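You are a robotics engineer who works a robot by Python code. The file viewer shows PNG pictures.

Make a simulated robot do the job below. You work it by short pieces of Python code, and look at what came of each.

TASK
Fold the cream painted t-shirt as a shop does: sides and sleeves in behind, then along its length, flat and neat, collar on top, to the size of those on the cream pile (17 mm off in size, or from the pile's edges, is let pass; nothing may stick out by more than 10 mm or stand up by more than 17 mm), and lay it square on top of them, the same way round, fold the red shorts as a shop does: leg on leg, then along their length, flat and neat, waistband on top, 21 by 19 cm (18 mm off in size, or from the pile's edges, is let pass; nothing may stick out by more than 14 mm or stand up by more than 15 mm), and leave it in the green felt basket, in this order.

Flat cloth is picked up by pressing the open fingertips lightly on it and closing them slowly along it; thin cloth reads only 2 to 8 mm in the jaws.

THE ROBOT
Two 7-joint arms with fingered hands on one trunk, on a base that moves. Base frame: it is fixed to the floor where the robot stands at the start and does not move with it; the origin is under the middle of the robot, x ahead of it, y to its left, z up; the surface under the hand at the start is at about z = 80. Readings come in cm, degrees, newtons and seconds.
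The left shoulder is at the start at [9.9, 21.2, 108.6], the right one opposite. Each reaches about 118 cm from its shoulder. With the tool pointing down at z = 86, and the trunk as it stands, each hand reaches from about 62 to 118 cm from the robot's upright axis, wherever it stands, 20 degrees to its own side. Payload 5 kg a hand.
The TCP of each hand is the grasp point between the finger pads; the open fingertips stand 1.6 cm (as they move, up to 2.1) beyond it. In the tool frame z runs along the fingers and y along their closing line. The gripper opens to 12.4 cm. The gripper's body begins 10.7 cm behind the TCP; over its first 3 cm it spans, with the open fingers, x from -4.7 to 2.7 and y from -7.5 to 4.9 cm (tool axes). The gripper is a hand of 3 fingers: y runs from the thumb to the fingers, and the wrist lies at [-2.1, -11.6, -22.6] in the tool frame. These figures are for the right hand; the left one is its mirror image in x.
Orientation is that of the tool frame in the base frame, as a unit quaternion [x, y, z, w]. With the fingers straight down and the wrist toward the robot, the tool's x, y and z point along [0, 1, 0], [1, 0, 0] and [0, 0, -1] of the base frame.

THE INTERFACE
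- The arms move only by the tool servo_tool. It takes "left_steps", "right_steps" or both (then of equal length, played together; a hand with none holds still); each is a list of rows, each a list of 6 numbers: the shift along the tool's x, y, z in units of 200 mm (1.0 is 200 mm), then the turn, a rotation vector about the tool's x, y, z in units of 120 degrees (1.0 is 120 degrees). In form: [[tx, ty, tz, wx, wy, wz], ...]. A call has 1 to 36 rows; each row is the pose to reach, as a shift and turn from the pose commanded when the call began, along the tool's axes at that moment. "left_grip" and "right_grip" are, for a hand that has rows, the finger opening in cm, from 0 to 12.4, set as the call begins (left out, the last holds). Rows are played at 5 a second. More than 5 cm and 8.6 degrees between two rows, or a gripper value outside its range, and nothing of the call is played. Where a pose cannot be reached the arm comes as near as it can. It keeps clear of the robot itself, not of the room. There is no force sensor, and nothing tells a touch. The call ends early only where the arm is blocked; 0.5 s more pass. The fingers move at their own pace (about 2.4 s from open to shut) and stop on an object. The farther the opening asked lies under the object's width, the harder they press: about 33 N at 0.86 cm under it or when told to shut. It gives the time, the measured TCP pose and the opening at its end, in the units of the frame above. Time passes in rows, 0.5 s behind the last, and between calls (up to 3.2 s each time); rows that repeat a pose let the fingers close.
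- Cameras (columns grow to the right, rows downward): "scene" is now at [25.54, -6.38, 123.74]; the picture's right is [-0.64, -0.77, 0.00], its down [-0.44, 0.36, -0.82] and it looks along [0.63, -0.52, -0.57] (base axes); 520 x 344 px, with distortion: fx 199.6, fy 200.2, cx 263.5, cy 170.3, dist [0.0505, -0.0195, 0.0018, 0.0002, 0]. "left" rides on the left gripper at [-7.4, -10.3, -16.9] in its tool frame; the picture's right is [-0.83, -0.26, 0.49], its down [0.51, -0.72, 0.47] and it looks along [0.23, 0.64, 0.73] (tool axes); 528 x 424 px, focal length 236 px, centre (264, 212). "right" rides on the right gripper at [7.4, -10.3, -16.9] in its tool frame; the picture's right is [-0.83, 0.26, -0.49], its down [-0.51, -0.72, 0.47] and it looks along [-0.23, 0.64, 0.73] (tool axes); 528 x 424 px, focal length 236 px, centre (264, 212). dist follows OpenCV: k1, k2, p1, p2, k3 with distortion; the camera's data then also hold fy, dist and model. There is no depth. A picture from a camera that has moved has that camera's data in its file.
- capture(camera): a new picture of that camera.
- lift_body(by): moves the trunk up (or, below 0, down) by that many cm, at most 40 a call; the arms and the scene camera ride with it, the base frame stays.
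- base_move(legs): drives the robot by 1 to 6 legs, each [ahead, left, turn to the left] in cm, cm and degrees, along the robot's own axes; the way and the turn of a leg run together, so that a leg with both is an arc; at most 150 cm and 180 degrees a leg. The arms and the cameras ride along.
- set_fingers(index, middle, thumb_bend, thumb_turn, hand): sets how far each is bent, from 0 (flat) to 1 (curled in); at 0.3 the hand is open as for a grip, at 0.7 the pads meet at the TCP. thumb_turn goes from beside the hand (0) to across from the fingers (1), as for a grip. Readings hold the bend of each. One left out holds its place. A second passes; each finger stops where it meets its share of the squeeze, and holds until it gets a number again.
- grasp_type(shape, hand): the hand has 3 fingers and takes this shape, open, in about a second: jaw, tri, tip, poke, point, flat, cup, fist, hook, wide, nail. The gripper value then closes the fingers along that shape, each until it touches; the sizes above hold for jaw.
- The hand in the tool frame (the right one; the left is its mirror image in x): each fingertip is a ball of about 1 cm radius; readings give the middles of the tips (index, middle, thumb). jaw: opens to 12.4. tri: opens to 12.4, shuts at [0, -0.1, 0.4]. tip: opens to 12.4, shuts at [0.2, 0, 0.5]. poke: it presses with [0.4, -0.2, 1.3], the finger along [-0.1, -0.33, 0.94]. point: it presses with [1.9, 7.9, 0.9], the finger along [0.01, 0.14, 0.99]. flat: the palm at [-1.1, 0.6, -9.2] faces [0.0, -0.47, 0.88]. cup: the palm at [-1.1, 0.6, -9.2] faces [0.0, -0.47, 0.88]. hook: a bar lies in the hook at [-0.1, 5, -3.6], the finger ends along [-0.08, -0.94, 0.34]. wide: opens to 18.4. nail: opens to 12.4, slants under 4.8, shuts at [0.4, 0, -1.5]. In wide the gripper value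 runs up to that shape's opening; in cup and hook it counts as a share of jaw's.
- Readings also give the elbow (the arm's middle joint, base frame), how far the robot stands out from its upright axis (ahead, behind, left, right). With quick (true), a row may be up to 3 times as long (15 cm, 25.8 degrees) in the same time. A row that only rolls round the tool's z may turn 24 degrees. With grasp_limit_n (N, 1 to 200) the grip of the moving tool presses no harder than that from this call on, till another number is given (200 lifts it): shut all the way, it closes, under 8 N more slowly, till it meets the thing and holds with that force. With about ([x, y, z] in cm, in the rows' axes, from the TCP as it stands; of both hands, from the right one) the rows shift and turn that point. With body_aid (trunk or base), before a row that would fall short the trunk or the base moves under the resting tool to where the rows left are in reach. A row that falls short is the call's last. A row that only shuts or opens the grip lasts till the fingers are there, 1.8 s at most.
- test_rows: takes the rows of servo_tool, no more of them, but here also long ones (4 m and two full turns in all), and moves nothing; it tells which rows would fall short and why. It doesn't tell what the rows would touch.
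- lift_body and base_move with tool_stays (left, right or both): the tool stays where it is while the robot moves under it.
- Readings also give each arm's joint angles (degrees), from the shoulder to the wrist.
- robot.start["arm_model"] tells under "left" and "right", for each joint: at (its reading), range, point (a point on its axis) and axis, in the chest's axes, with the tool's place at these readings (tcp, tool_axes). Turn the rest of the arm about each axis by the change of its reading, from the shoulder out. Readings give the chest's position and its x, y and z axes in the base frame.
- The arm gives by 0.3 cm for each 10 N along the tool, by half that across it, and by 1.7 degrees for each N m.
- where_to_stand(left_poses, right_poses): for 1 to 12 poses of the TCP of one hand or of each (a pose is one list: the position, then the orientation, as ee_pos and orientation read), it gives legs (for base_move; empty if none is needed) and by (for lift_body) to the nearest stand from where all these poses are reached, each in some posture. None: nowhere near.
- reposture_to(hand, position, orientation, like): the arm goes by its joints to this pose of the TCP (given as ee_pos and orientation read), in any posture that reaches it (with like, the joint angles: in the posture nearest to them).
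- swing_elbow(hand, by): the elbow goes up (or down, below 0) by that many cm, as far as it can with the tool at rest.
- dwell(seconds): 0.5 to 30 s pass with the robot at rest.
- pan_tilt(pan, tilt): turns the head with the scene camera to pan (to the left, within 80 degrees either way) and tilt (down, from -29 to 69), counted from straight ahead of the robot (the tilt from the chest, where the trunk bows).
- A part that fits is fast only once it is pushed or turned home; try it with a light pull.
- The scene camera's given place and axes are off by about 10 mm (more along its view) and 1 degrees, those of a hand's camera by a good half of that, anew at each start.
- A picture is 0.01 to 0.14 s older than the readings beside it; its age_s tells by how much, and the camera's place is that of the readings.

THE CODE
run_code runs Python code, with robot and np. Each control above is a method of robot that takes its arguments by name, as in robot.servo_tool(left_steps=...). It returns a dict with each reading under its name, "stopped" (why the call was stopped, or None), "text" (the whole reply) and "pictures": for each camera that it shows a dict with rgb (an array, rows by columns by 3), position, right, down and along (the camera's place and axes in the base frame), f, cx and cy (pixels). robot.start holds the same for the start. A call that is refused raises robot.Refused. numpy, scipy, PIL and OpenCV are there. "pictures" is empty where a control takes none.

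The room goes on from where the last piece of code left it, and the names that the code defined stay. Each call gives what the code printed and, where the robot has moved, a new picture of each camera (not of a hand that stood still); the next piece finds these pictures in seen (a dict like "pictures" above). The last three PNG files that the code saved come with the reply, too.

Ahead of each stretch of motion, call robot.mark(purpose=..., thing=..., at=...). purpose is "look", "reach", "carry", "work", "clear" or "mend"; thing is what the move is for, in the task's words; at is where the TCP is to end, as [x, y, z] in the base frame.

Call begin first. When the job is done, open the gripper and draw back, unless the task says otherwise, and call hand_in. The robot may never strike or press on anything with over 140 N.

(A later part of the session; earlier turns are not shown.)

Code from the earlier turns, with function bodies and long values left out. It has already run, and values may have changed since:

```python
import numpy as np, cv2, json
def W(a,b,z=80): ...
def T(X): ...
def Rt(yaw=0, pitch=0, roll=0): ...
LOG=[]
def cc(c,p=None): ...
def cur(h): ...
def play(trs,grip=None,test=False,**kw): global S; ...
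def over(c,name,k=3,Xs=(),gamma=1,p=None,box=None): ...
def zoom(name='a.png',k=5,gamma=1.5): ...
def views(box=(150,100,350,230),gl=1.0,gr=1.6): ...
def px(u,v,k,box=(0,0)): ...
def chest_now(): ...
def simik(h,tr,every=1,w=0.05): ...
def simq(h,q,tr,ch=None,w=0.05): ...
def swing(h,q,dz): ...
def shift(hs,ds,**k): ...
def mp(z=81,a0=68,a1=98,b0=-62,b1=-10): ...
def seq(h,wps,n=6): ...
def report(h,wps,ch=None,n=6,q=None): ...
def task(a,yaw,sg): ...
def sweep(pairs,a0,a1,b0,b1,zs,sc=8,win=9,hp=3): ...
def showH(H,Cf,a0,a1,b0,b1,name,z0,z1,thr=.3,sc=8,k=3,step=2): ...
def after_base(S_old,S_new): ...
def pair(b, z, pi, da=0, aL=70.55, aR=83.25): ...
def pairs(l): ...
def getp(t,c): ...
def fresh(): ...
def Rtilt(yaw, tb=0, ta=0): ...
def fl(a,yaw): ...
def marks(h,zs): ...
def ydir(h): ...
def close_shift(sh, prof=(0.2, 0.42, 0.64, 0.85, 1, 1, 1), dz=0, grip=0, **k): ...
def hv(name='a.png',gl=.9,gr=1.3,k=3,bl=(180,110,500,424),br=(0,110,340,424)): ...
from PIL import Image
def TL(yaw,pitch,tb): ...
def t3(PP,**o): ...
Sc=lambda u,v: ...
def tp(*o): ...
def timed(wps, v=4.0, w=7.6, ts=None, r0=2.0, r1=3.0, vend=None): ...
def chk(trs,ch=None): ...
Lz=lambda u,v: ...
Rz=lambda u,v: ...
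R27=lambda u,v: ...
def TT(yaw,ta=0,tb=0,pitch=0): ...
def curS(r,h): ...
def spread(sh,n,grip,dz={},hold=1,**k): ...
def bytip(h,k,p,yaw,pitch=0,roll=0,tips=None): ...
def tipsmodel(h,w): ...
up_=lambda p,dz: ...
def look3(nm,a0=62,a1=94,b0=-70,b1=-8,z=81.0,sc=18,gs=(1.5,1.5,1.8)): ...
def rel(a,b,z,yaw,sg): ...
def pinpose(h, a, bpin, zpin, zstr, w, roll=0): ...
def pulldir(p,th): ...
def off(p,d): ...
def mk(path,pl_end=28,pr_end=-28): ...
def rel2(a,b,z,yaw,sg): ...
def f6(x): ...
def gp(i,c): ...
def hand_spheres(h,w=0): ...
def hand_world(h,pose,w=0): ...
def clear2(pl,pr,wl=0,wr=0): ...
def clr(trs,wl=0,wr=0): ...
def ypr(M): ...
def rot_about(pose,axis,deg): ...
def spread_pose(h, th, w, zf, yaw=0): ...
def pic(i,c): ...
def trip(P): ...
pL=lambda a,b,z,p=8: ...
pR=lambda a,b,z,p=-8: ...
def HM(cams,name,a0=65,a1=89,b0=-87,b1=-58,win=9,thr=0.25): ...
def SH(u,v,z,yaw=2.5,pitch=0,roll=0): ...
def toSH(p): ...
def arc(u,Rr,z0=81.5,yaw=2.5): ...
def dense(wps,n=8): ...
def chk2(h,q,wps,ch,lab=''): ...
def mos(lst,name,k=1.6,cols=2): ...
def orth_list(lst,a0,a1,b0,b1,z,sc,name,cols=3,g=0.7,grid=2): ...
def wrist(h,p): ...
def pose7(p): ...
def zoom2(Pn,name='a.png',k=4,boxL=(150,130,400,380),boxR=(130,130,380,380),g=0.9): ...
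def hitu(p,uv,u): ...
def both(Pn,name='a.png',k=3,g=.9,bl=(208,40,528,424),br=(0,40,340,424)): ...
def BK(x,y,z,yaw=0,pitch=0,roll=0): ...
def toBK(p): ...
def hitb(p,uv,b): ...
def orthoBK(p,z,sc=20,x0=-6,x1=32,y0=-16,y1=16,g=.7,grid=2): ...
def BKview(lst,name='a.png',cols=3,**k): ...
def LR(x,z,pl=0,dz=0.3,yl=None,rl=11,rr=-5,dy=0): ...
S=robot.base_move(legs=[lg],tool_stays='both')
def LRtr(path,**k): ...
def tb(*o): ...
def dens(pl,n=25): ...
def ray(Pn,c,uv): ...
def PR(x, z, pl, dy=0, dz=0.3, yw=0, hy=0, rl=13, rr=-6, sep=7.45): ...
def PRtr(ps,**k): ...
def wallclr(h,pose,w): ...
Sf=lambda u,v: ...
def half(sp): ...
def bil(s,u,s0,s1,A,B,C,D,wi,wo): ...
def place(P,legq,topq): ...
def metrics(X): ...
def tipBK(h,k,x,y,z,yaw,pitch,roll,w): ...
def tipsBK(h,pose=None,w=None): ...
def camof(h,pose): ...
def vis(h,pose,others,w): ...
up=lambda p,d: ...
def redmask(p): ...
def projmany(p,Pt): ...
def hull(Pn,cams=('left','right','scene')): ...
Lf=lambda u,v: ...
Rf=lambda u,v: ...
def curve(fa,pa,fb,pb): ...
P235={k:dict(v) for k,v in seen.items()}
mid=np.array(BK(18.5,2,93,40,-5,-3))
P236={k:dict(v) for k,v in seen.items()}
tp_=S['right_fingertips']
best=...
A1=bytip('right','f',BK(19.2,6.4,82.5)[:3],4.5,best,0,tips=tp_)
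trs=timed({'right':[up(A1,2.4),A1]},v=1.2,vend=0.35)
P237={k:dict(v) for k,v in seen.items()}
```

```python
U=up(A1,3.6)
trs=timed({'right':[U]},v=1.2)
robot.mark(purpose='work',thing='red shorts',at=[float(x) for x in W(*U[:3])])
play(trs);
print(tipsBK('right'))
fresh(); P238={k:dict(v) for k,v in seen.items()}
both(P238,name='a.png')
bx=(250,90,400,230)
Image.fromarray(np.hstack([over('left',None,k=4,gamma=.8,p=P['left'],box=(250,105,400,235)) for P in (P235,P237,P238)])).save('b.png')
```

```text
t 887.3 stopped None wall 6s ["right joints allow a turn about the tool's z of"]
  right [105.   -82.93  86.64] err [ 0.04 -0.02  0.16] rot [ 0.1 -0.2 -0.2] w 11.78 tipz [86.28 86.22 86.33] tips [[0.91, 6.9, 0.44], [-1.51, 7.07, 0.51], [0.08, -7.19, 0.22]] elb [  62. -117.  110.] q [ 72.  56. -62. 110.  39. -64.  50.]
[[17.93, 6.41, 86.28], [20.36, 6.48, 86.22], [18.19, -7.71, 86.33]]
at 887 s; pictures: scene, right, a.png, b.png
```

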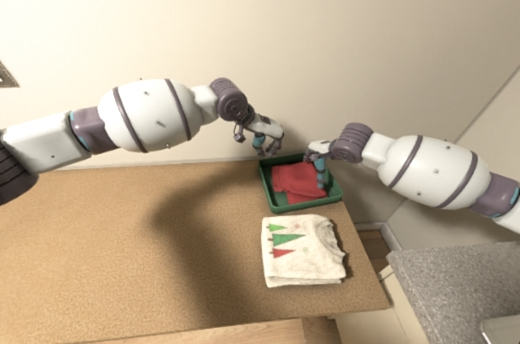

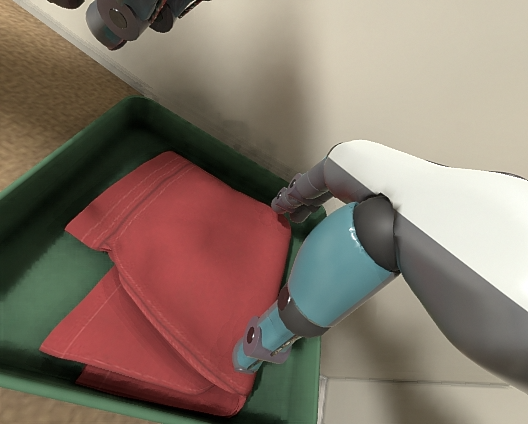

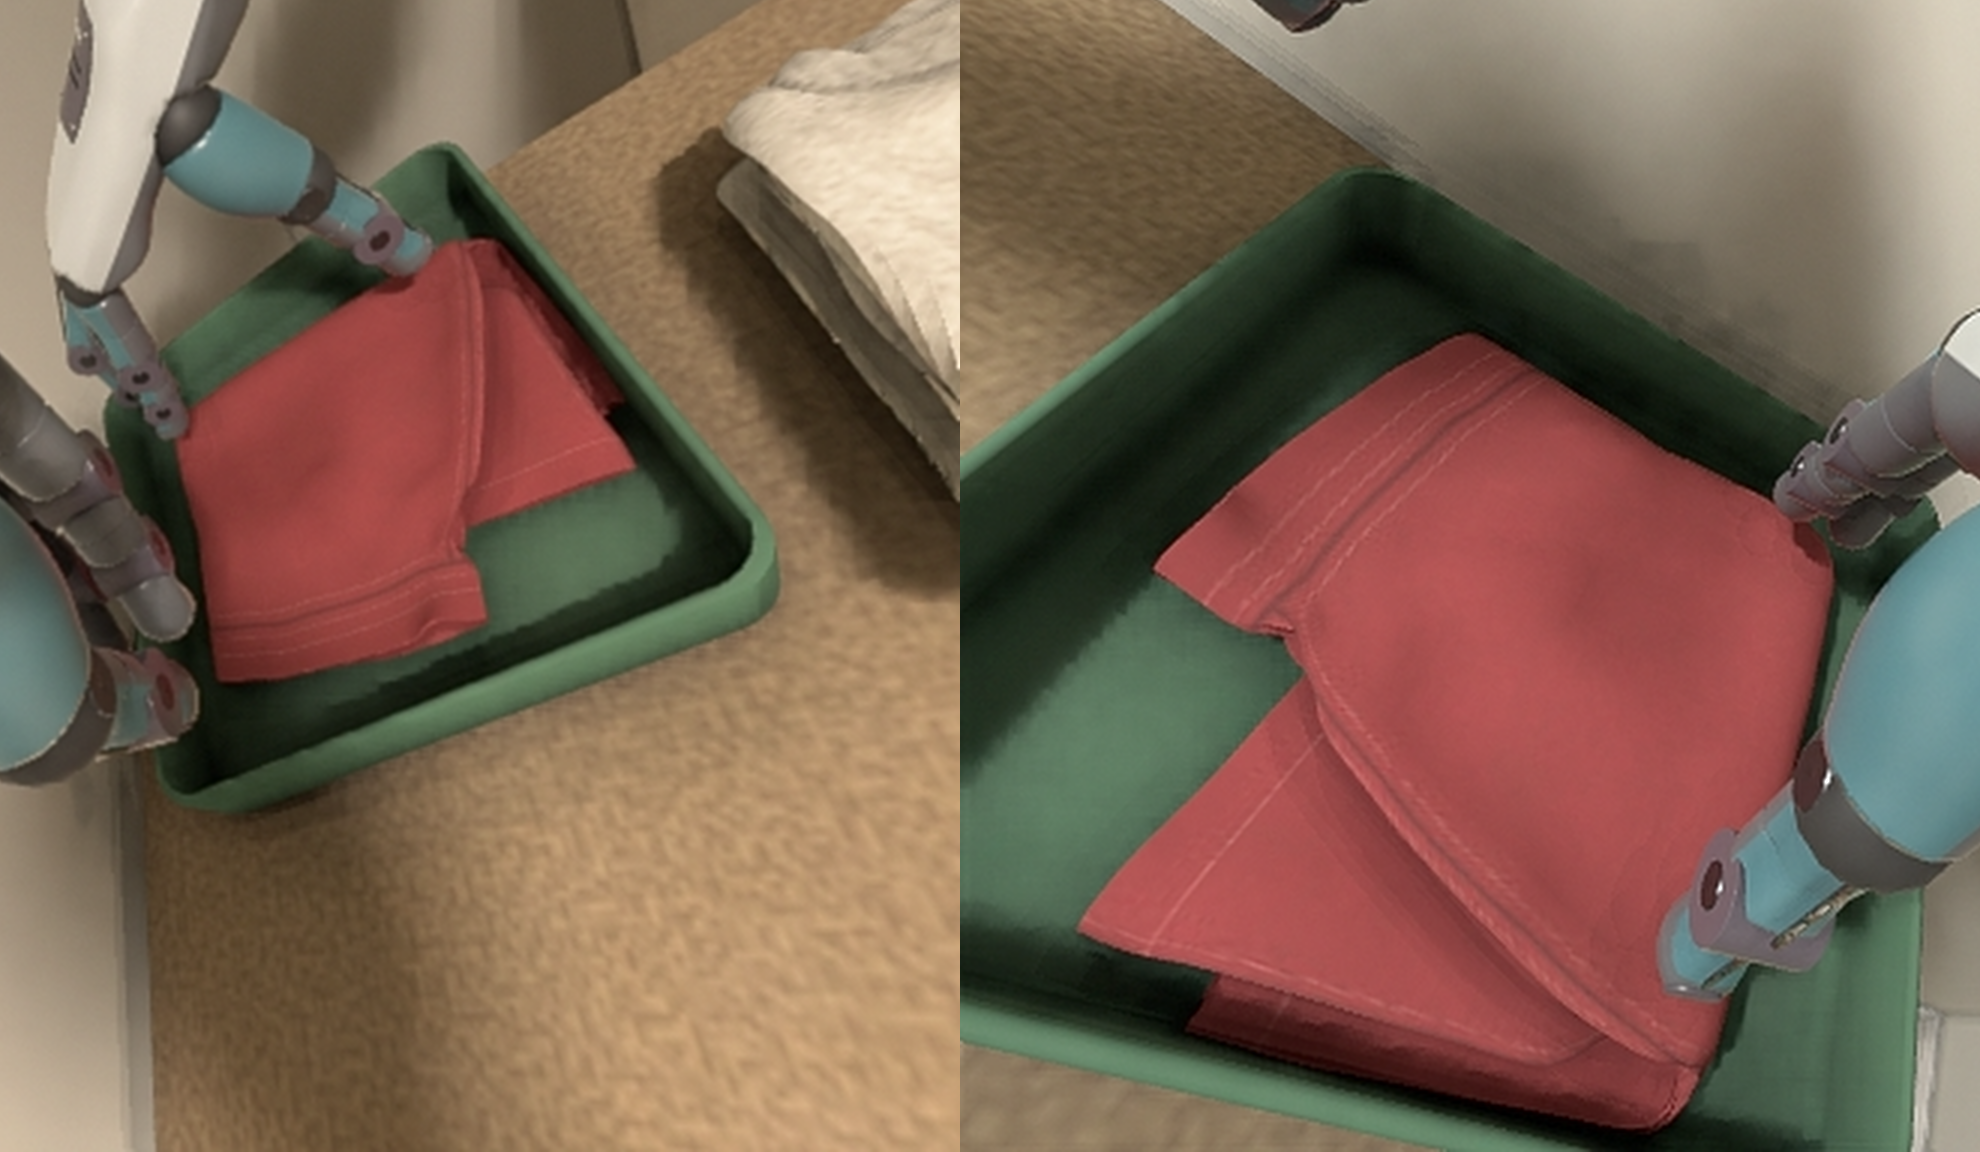

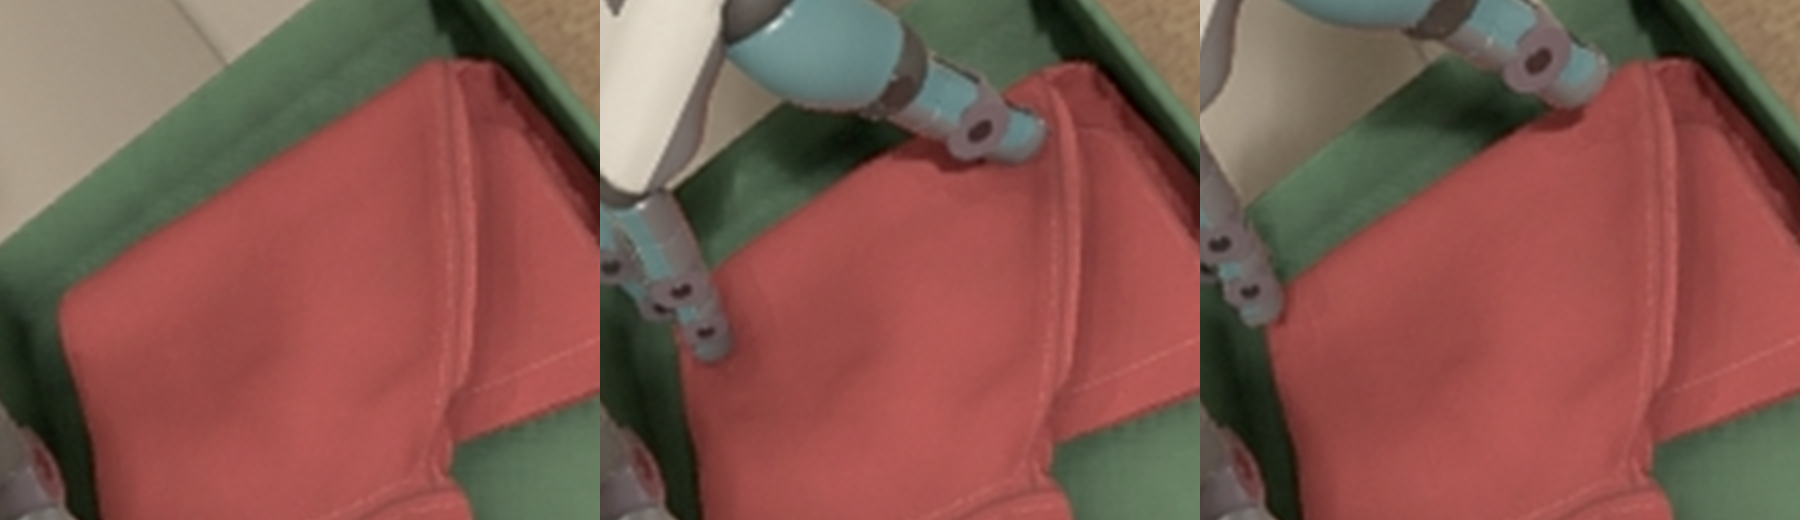

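```python
def redm(p,k=6):
    im=cv2.resize(p['rgb'],None,fx=k,fy=k,interpolation=cv2.INTER_CUBIC).astype(float)
    return (im[...,0]-im[...,1])
ims=[]
k=6
base=over('left',None,k=k,gamma=.8,p=P238['left']).copy()
for P,col in ((P235,(0,255,255)),(P237,(255,255,0)),(P238,(0,0,255))):
    m=(redm(P['left'])>35).astype(np.uint8)
    cs,_=cv2.findContours(m,cv2.RETR_EXTERNAL,cv2.CHAIN_APPROX_NONE)
    cv2.drawContours(base,[max(cs,key=cv2.contourArea)],-1,col,1)
Image.fromarray(base[105*k:280*k,250*k:430*k]).save('a.png')
BKview([(P236,'right',82.5),(P237,'right',82.5),(P238,'right',82.5),(P235,'right',82.5),(P237,'left',82.5),(P238,'left',82.5)],name='b.png',cols=3,sc=22,x0=-2,x1=27,y0=-14,y1=14)
```

```text
at 887 s; pictures: a.png, b.png
```

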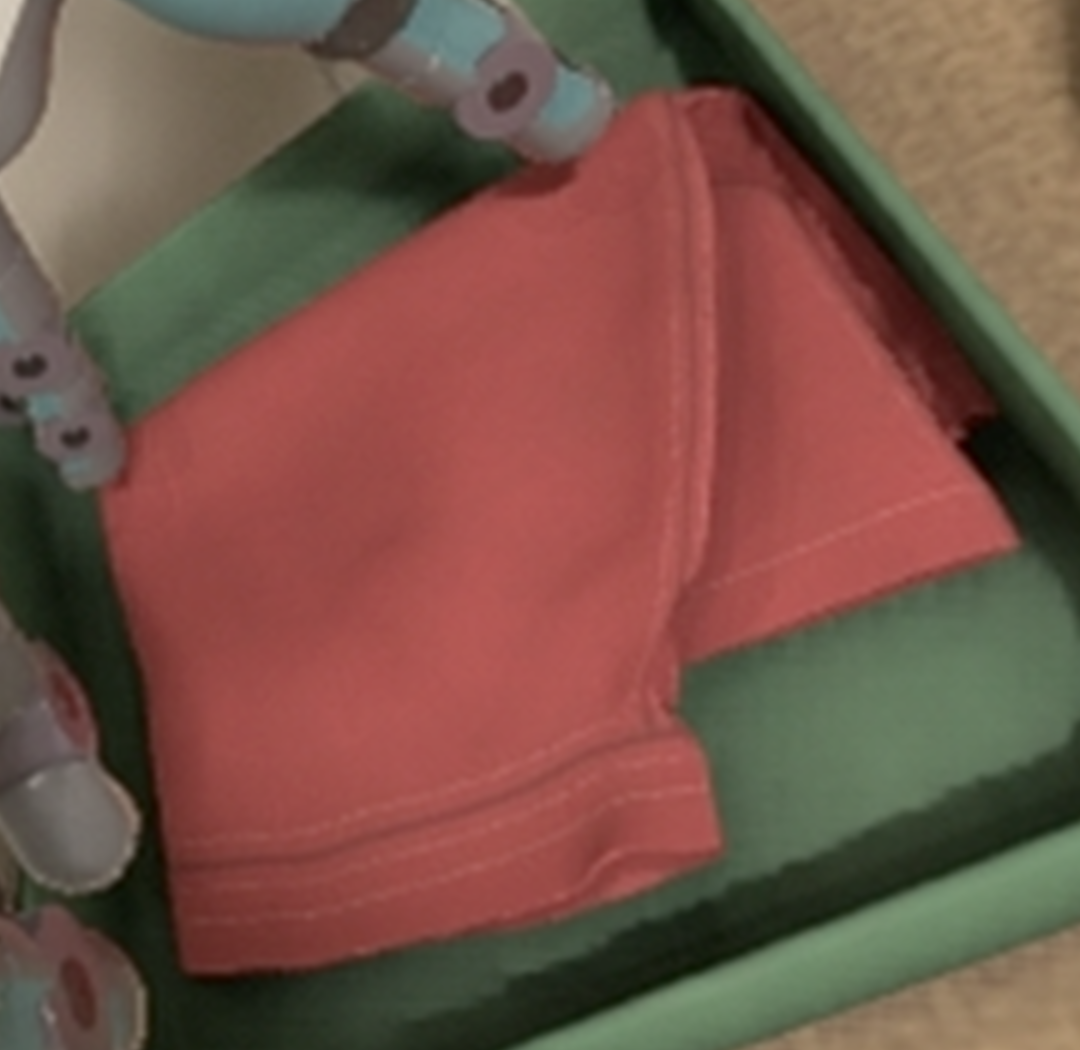

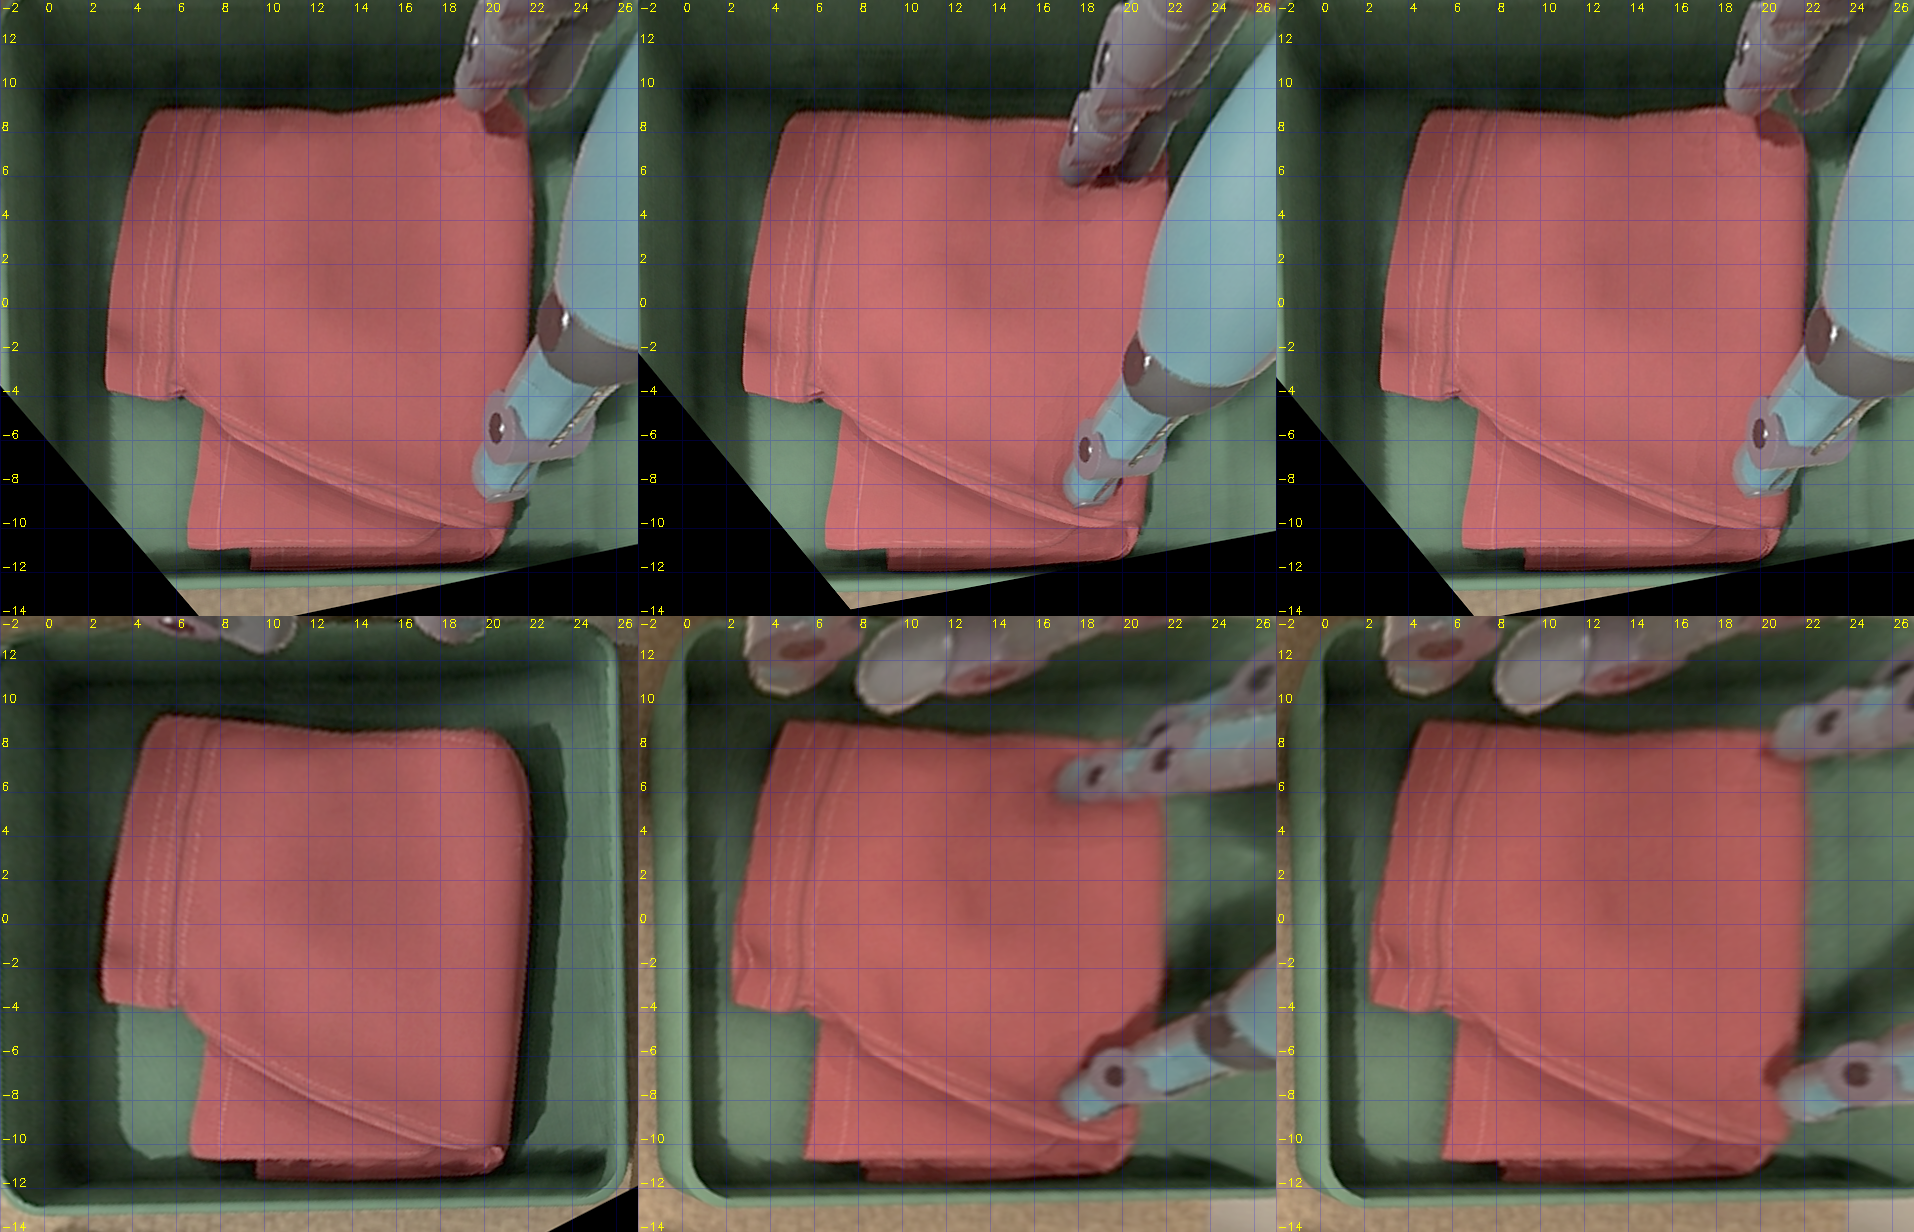

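```python
def redm(p,k=6):
    im=cv2.resize(p['rgb'],None,fx=k,fy=k,interpolation=cv2.INTER_CUBIC).astype(float)+5
    return im[...,0]/im[...,1]
k=8
base=over('left',None,k=k,gamma=.8,p=P238['left']).copy()
for P,col in ((P235,(0,255,255)),(P237,(255,255,0)),(P238,(0,0,255))):
    m=(redm(P['left'],k)>1.5).astype(np.uint8); m[:100*k]=0; m[285*k:]=0; m[:,:255*k]=0; m[:,425*k:]=0
    cs,_=cv2.findContours(m,cv2.RETR_EXTERNAL,cv2.CHAIN_APPROX_NONE)
    cv2.drawContours(base,[max(cs,key=cv2.contourArea)],-1,col,1)
Image.fromarray(base[105*k:280*k,250*k:430*k]).save('a.png')
for n,P in (('235',P235),('236',P236),('237',P237),('238',P238)):
    print(n,[toBK(T(np.array(cc(c,P[c])['position']))).tolist() for c in ('left','right','scene')])
```

```text
235 [[-8.78, -8.57, 110.85], [22.12, -3.84, 115.22], [-12.0, -48.67, 142.82]]
236 [[-8.75, -8.61, 110.82], [10.92, -11.02, 104.27], [-11.99, -48.67, 142.79]]
237 [[-8.51, -8.52, 110.73], [10.25, -10.95, 100.14], [-12.01, -48.71, 142.83]]
238 [[-8.51, -8.5, 110.73], [10.31, -10.82, 103.67], [-11.98, -48.68, 142.82]]
at 887 s; pictures: a.png
```

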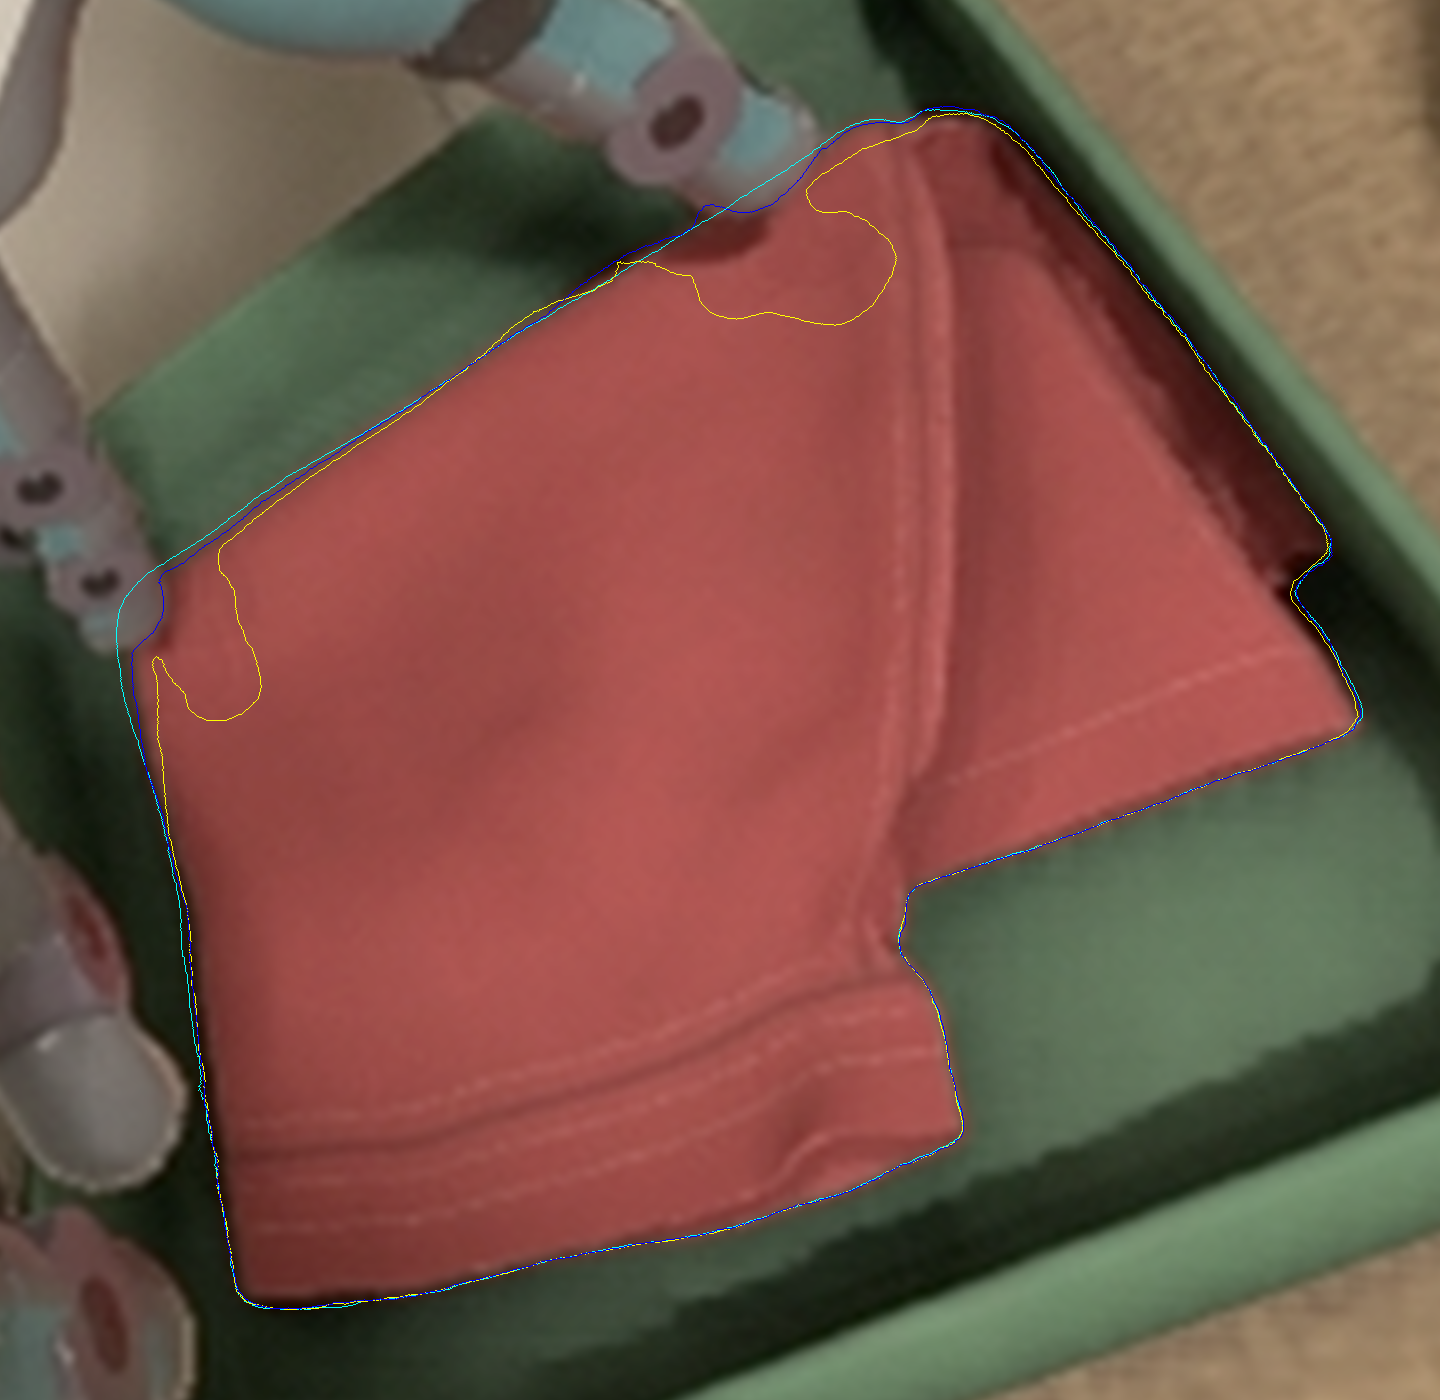

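```python
c=cur('right')
wps={'right':[(c[0]-1,c[1],94,c[3],0,0),(97,-81,103,10,0,0),(90,-79,106,14,0,0)],
     'left':[(104,-59,99,-68,0,8),(97,-47,103,-52,0,3),(90,-38,105,-40,0,0)]}
trs=timed(wps,v=3.5,w=7)
chk(trs); clr(trs,12.4,12.4)
for h in trs:
    print(h,[wallclr(h,p,12.4) for p in trs[h]][:5],max(float(hand_world(h,p,12.4)[0][:,0].max()) for p in trs[h]))
o=simq('right',S['right_joint angles'],trs['right'],None); print([x[3][3].round(0).tolist() for x in o])
play(trs,test=True);
```

```text
right 12 rows; maxstep 3.0 |q6|min 65.0 err 0.0 marg 8.0 end [ 82.  66. -55. 136.  57. -79.  51.] elb [  58. -122.  119.]
left 12 rows; maxstep 5.0 |q6|min 52.0 err 0.1 marg 13.0 end [101.  71. -78. 131.  74. -58.  23.] elb [ 57.   7. 125.]
hand clearance 7.2
right [3.65, 4.95, 7.18, 9.45, 11.69] 112.78617113935907
left [11.48, 12.05, 12.79, 13.87, 15.35] 110.13212814317754
[[62.0, -117.0, 110.0], [62.0, -117.0, 111.0], [62.0, -118.0, 112.0], [62.0, -118.0, 114.0], [62.0, -119.0, 115.0], [61.0, -119.0, 116.0], [61.0, -120.0, 117.0], [60.0, -120.0, 117.0], [59.0, -121.0, 118.0], [59.0, -121.0, 118.0], [58.0, -122.0, 119.0], [58.0, -122.0, 119.0]]
every row is in reach
left fingertips at the last pose, as now bent (base frame): [[67.1, -72.1, 104.5], [69.3, -71.0, 104.5], [66.7, -69.4, 104.6]]
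right fingertips at the last pose, as now bent (base frame): [[57.9, -108.5, 105.7], [57.7, -110.9, 105.7], [43.9, -107.1, 106.0]]
at 889 s; pictures: scene
```

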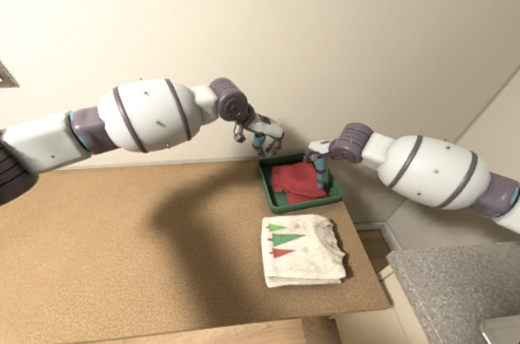

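```python
E=np.array([T(np.array(l['right_elbow'])) for l in LOG if 'right_elbow' in l])
i=np.argsort(E[:,1])[:6]; print(E[i].round(0))
p=cc('scene',P235['scene'])
def rayz(p,u,v,z):
    K=np.array([[p['f'],0,p['cx']],[0,p.get('fy',p['f']),p['cy']],[0,0,1]])
    x,y=cv2.undistortPoints(np.array([[[u,v]]],float),K,np.array(p['dist'],float))[0,0]
    d=x*np.array(p['right'])+y*np.array(p['down'])+np.array(p['along']); o=np.array(p['position'])
    return T(o+d*(z-o[2])/d[2])
print(rayz(p,1143/3,690/3,0),rayz(p,1185/3,745/3,0))
```

```text
[[  62. -117.  111.]
 [  62. -117.  110.]
 [  61. -117.  109.]
 [  69. -113.  114.]
 [  71. -112.  115.]
 [  72. -111.  117.]]
[ 119.39489123 -156.17712386    0.        ] [ 105.23939853 -159.00558129    0.        ]
at 889 s; pictures: none, as the robot has not moved
```

```python
robot.mark(purpose='clear',thing='red shorts',at=[float(x) for x in W(*trs['right'][-1][:3])])
play(trs,grip={'left':12.4,'right':12.4});
fresh(); P239={k:dict(v) for k,v in seen.items()}
over('left','l.png',k=3,gamma=.9,p=P239['left'])
over('right','r.png',k=3,gamma=.9,p=P239['right'])
over('scene','s.png',k=3,gamma=1.0,p=P239['scene']);
```

```text
t 892.4 stopped None wall 2s ["left joints allow a turn about the tool's z of", "right joints allow a turn about the tool's z of"]
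  right [ 90.   -79.01 106.12] err [-0.   -0.01  0.12] rot [-0.1  0.1 -0. ] w 11.78 tipz [105.69 105.62 105.89] tips [[0.91, 6.9, 0.44], [-1.51, 7.07, 0.51], [0.08, -7.19, 0.22]] elb [  58. -122.  119.] q [ 82.  66. -55. 136.  57. -79.  51.]
  left [ 89.93 -38.08 104.94] err [-0.07 -0.08 -0.06] rot [-0.1  0.1  0.2] w 11.69 tipz [104.6  104.47 104.68] tips [[-0.95, 7.15, 0.36], [1.6, 7.07, 0.49], [-0.02, -7.23, 0.24]] elb [ 57.   7. 125.] q [100.  71. -78. 131.  74. -58.  23.]
at 893 s; pictures: scene, right, left, l.png, r.png, s.png
```

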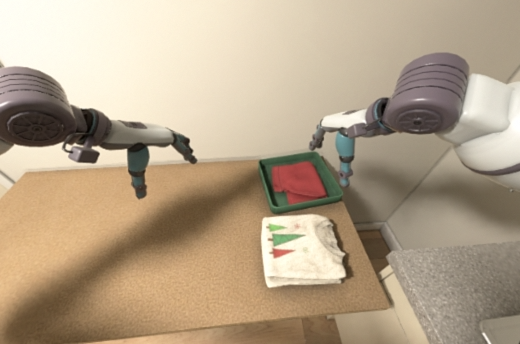

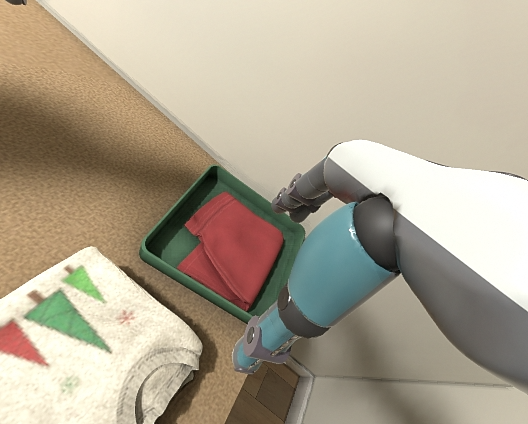

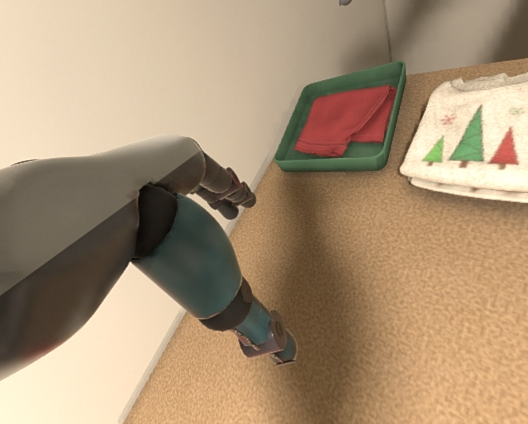

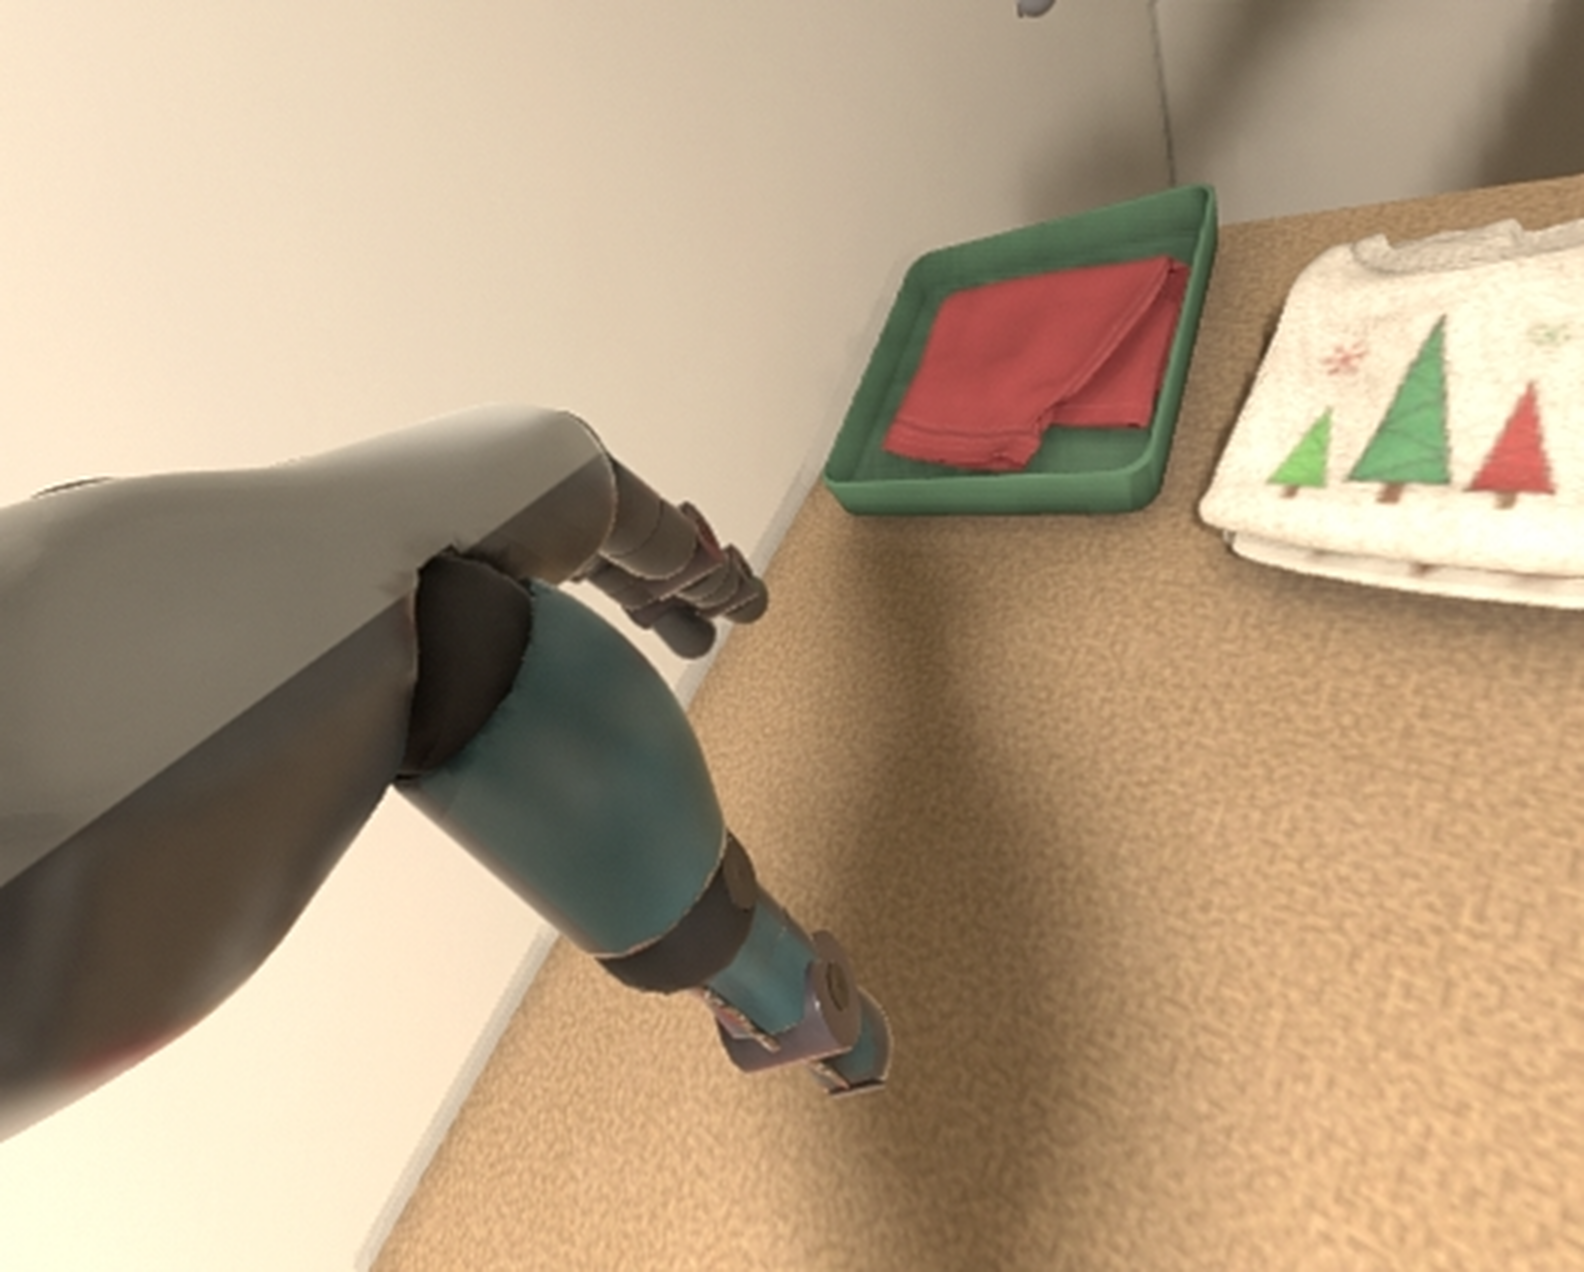

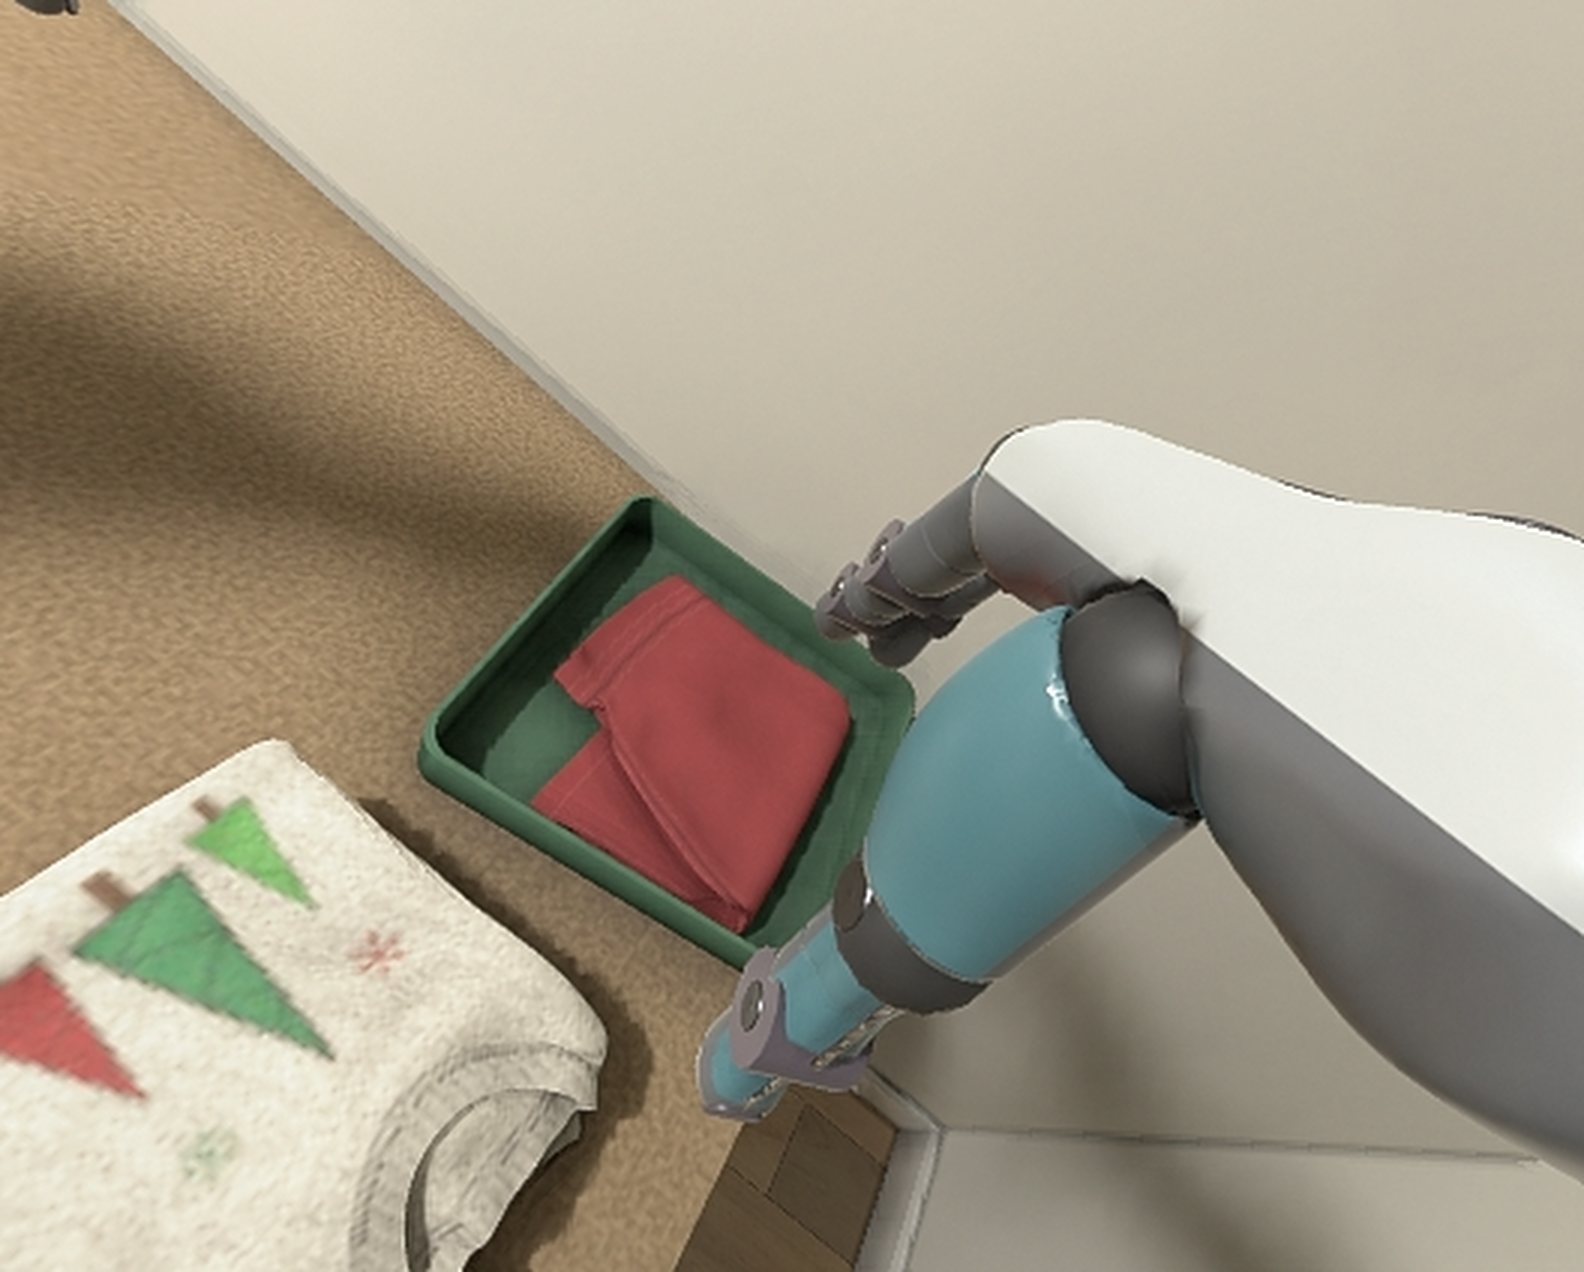

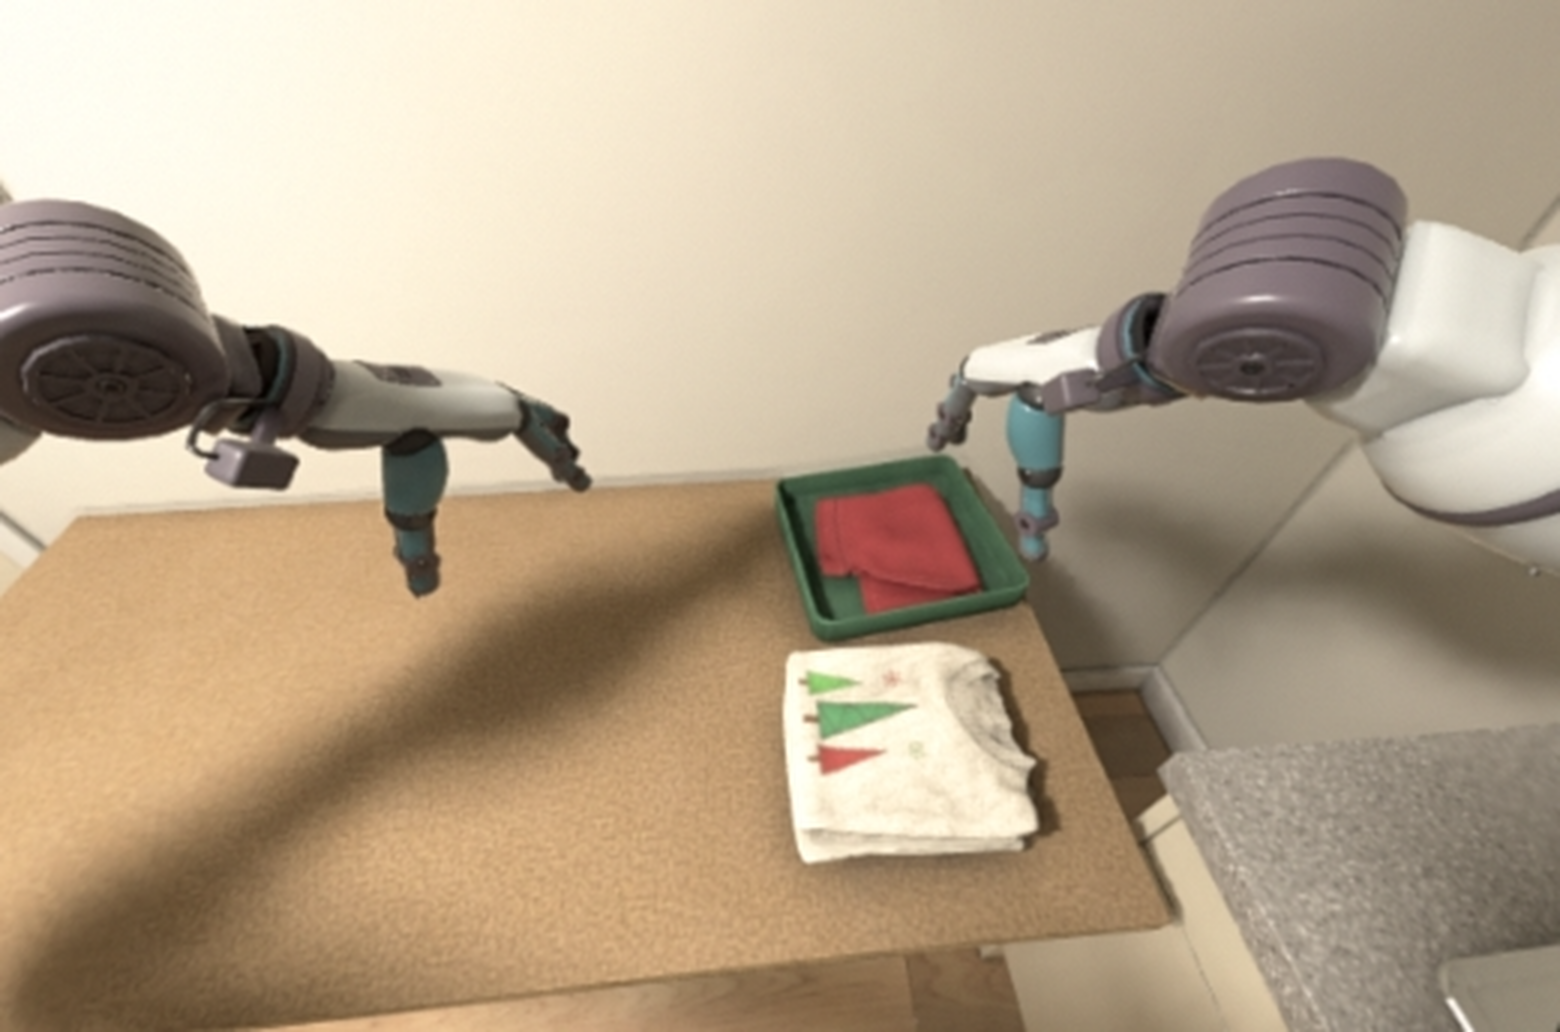

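Request:
hand_in()

```text
Handed in.
```

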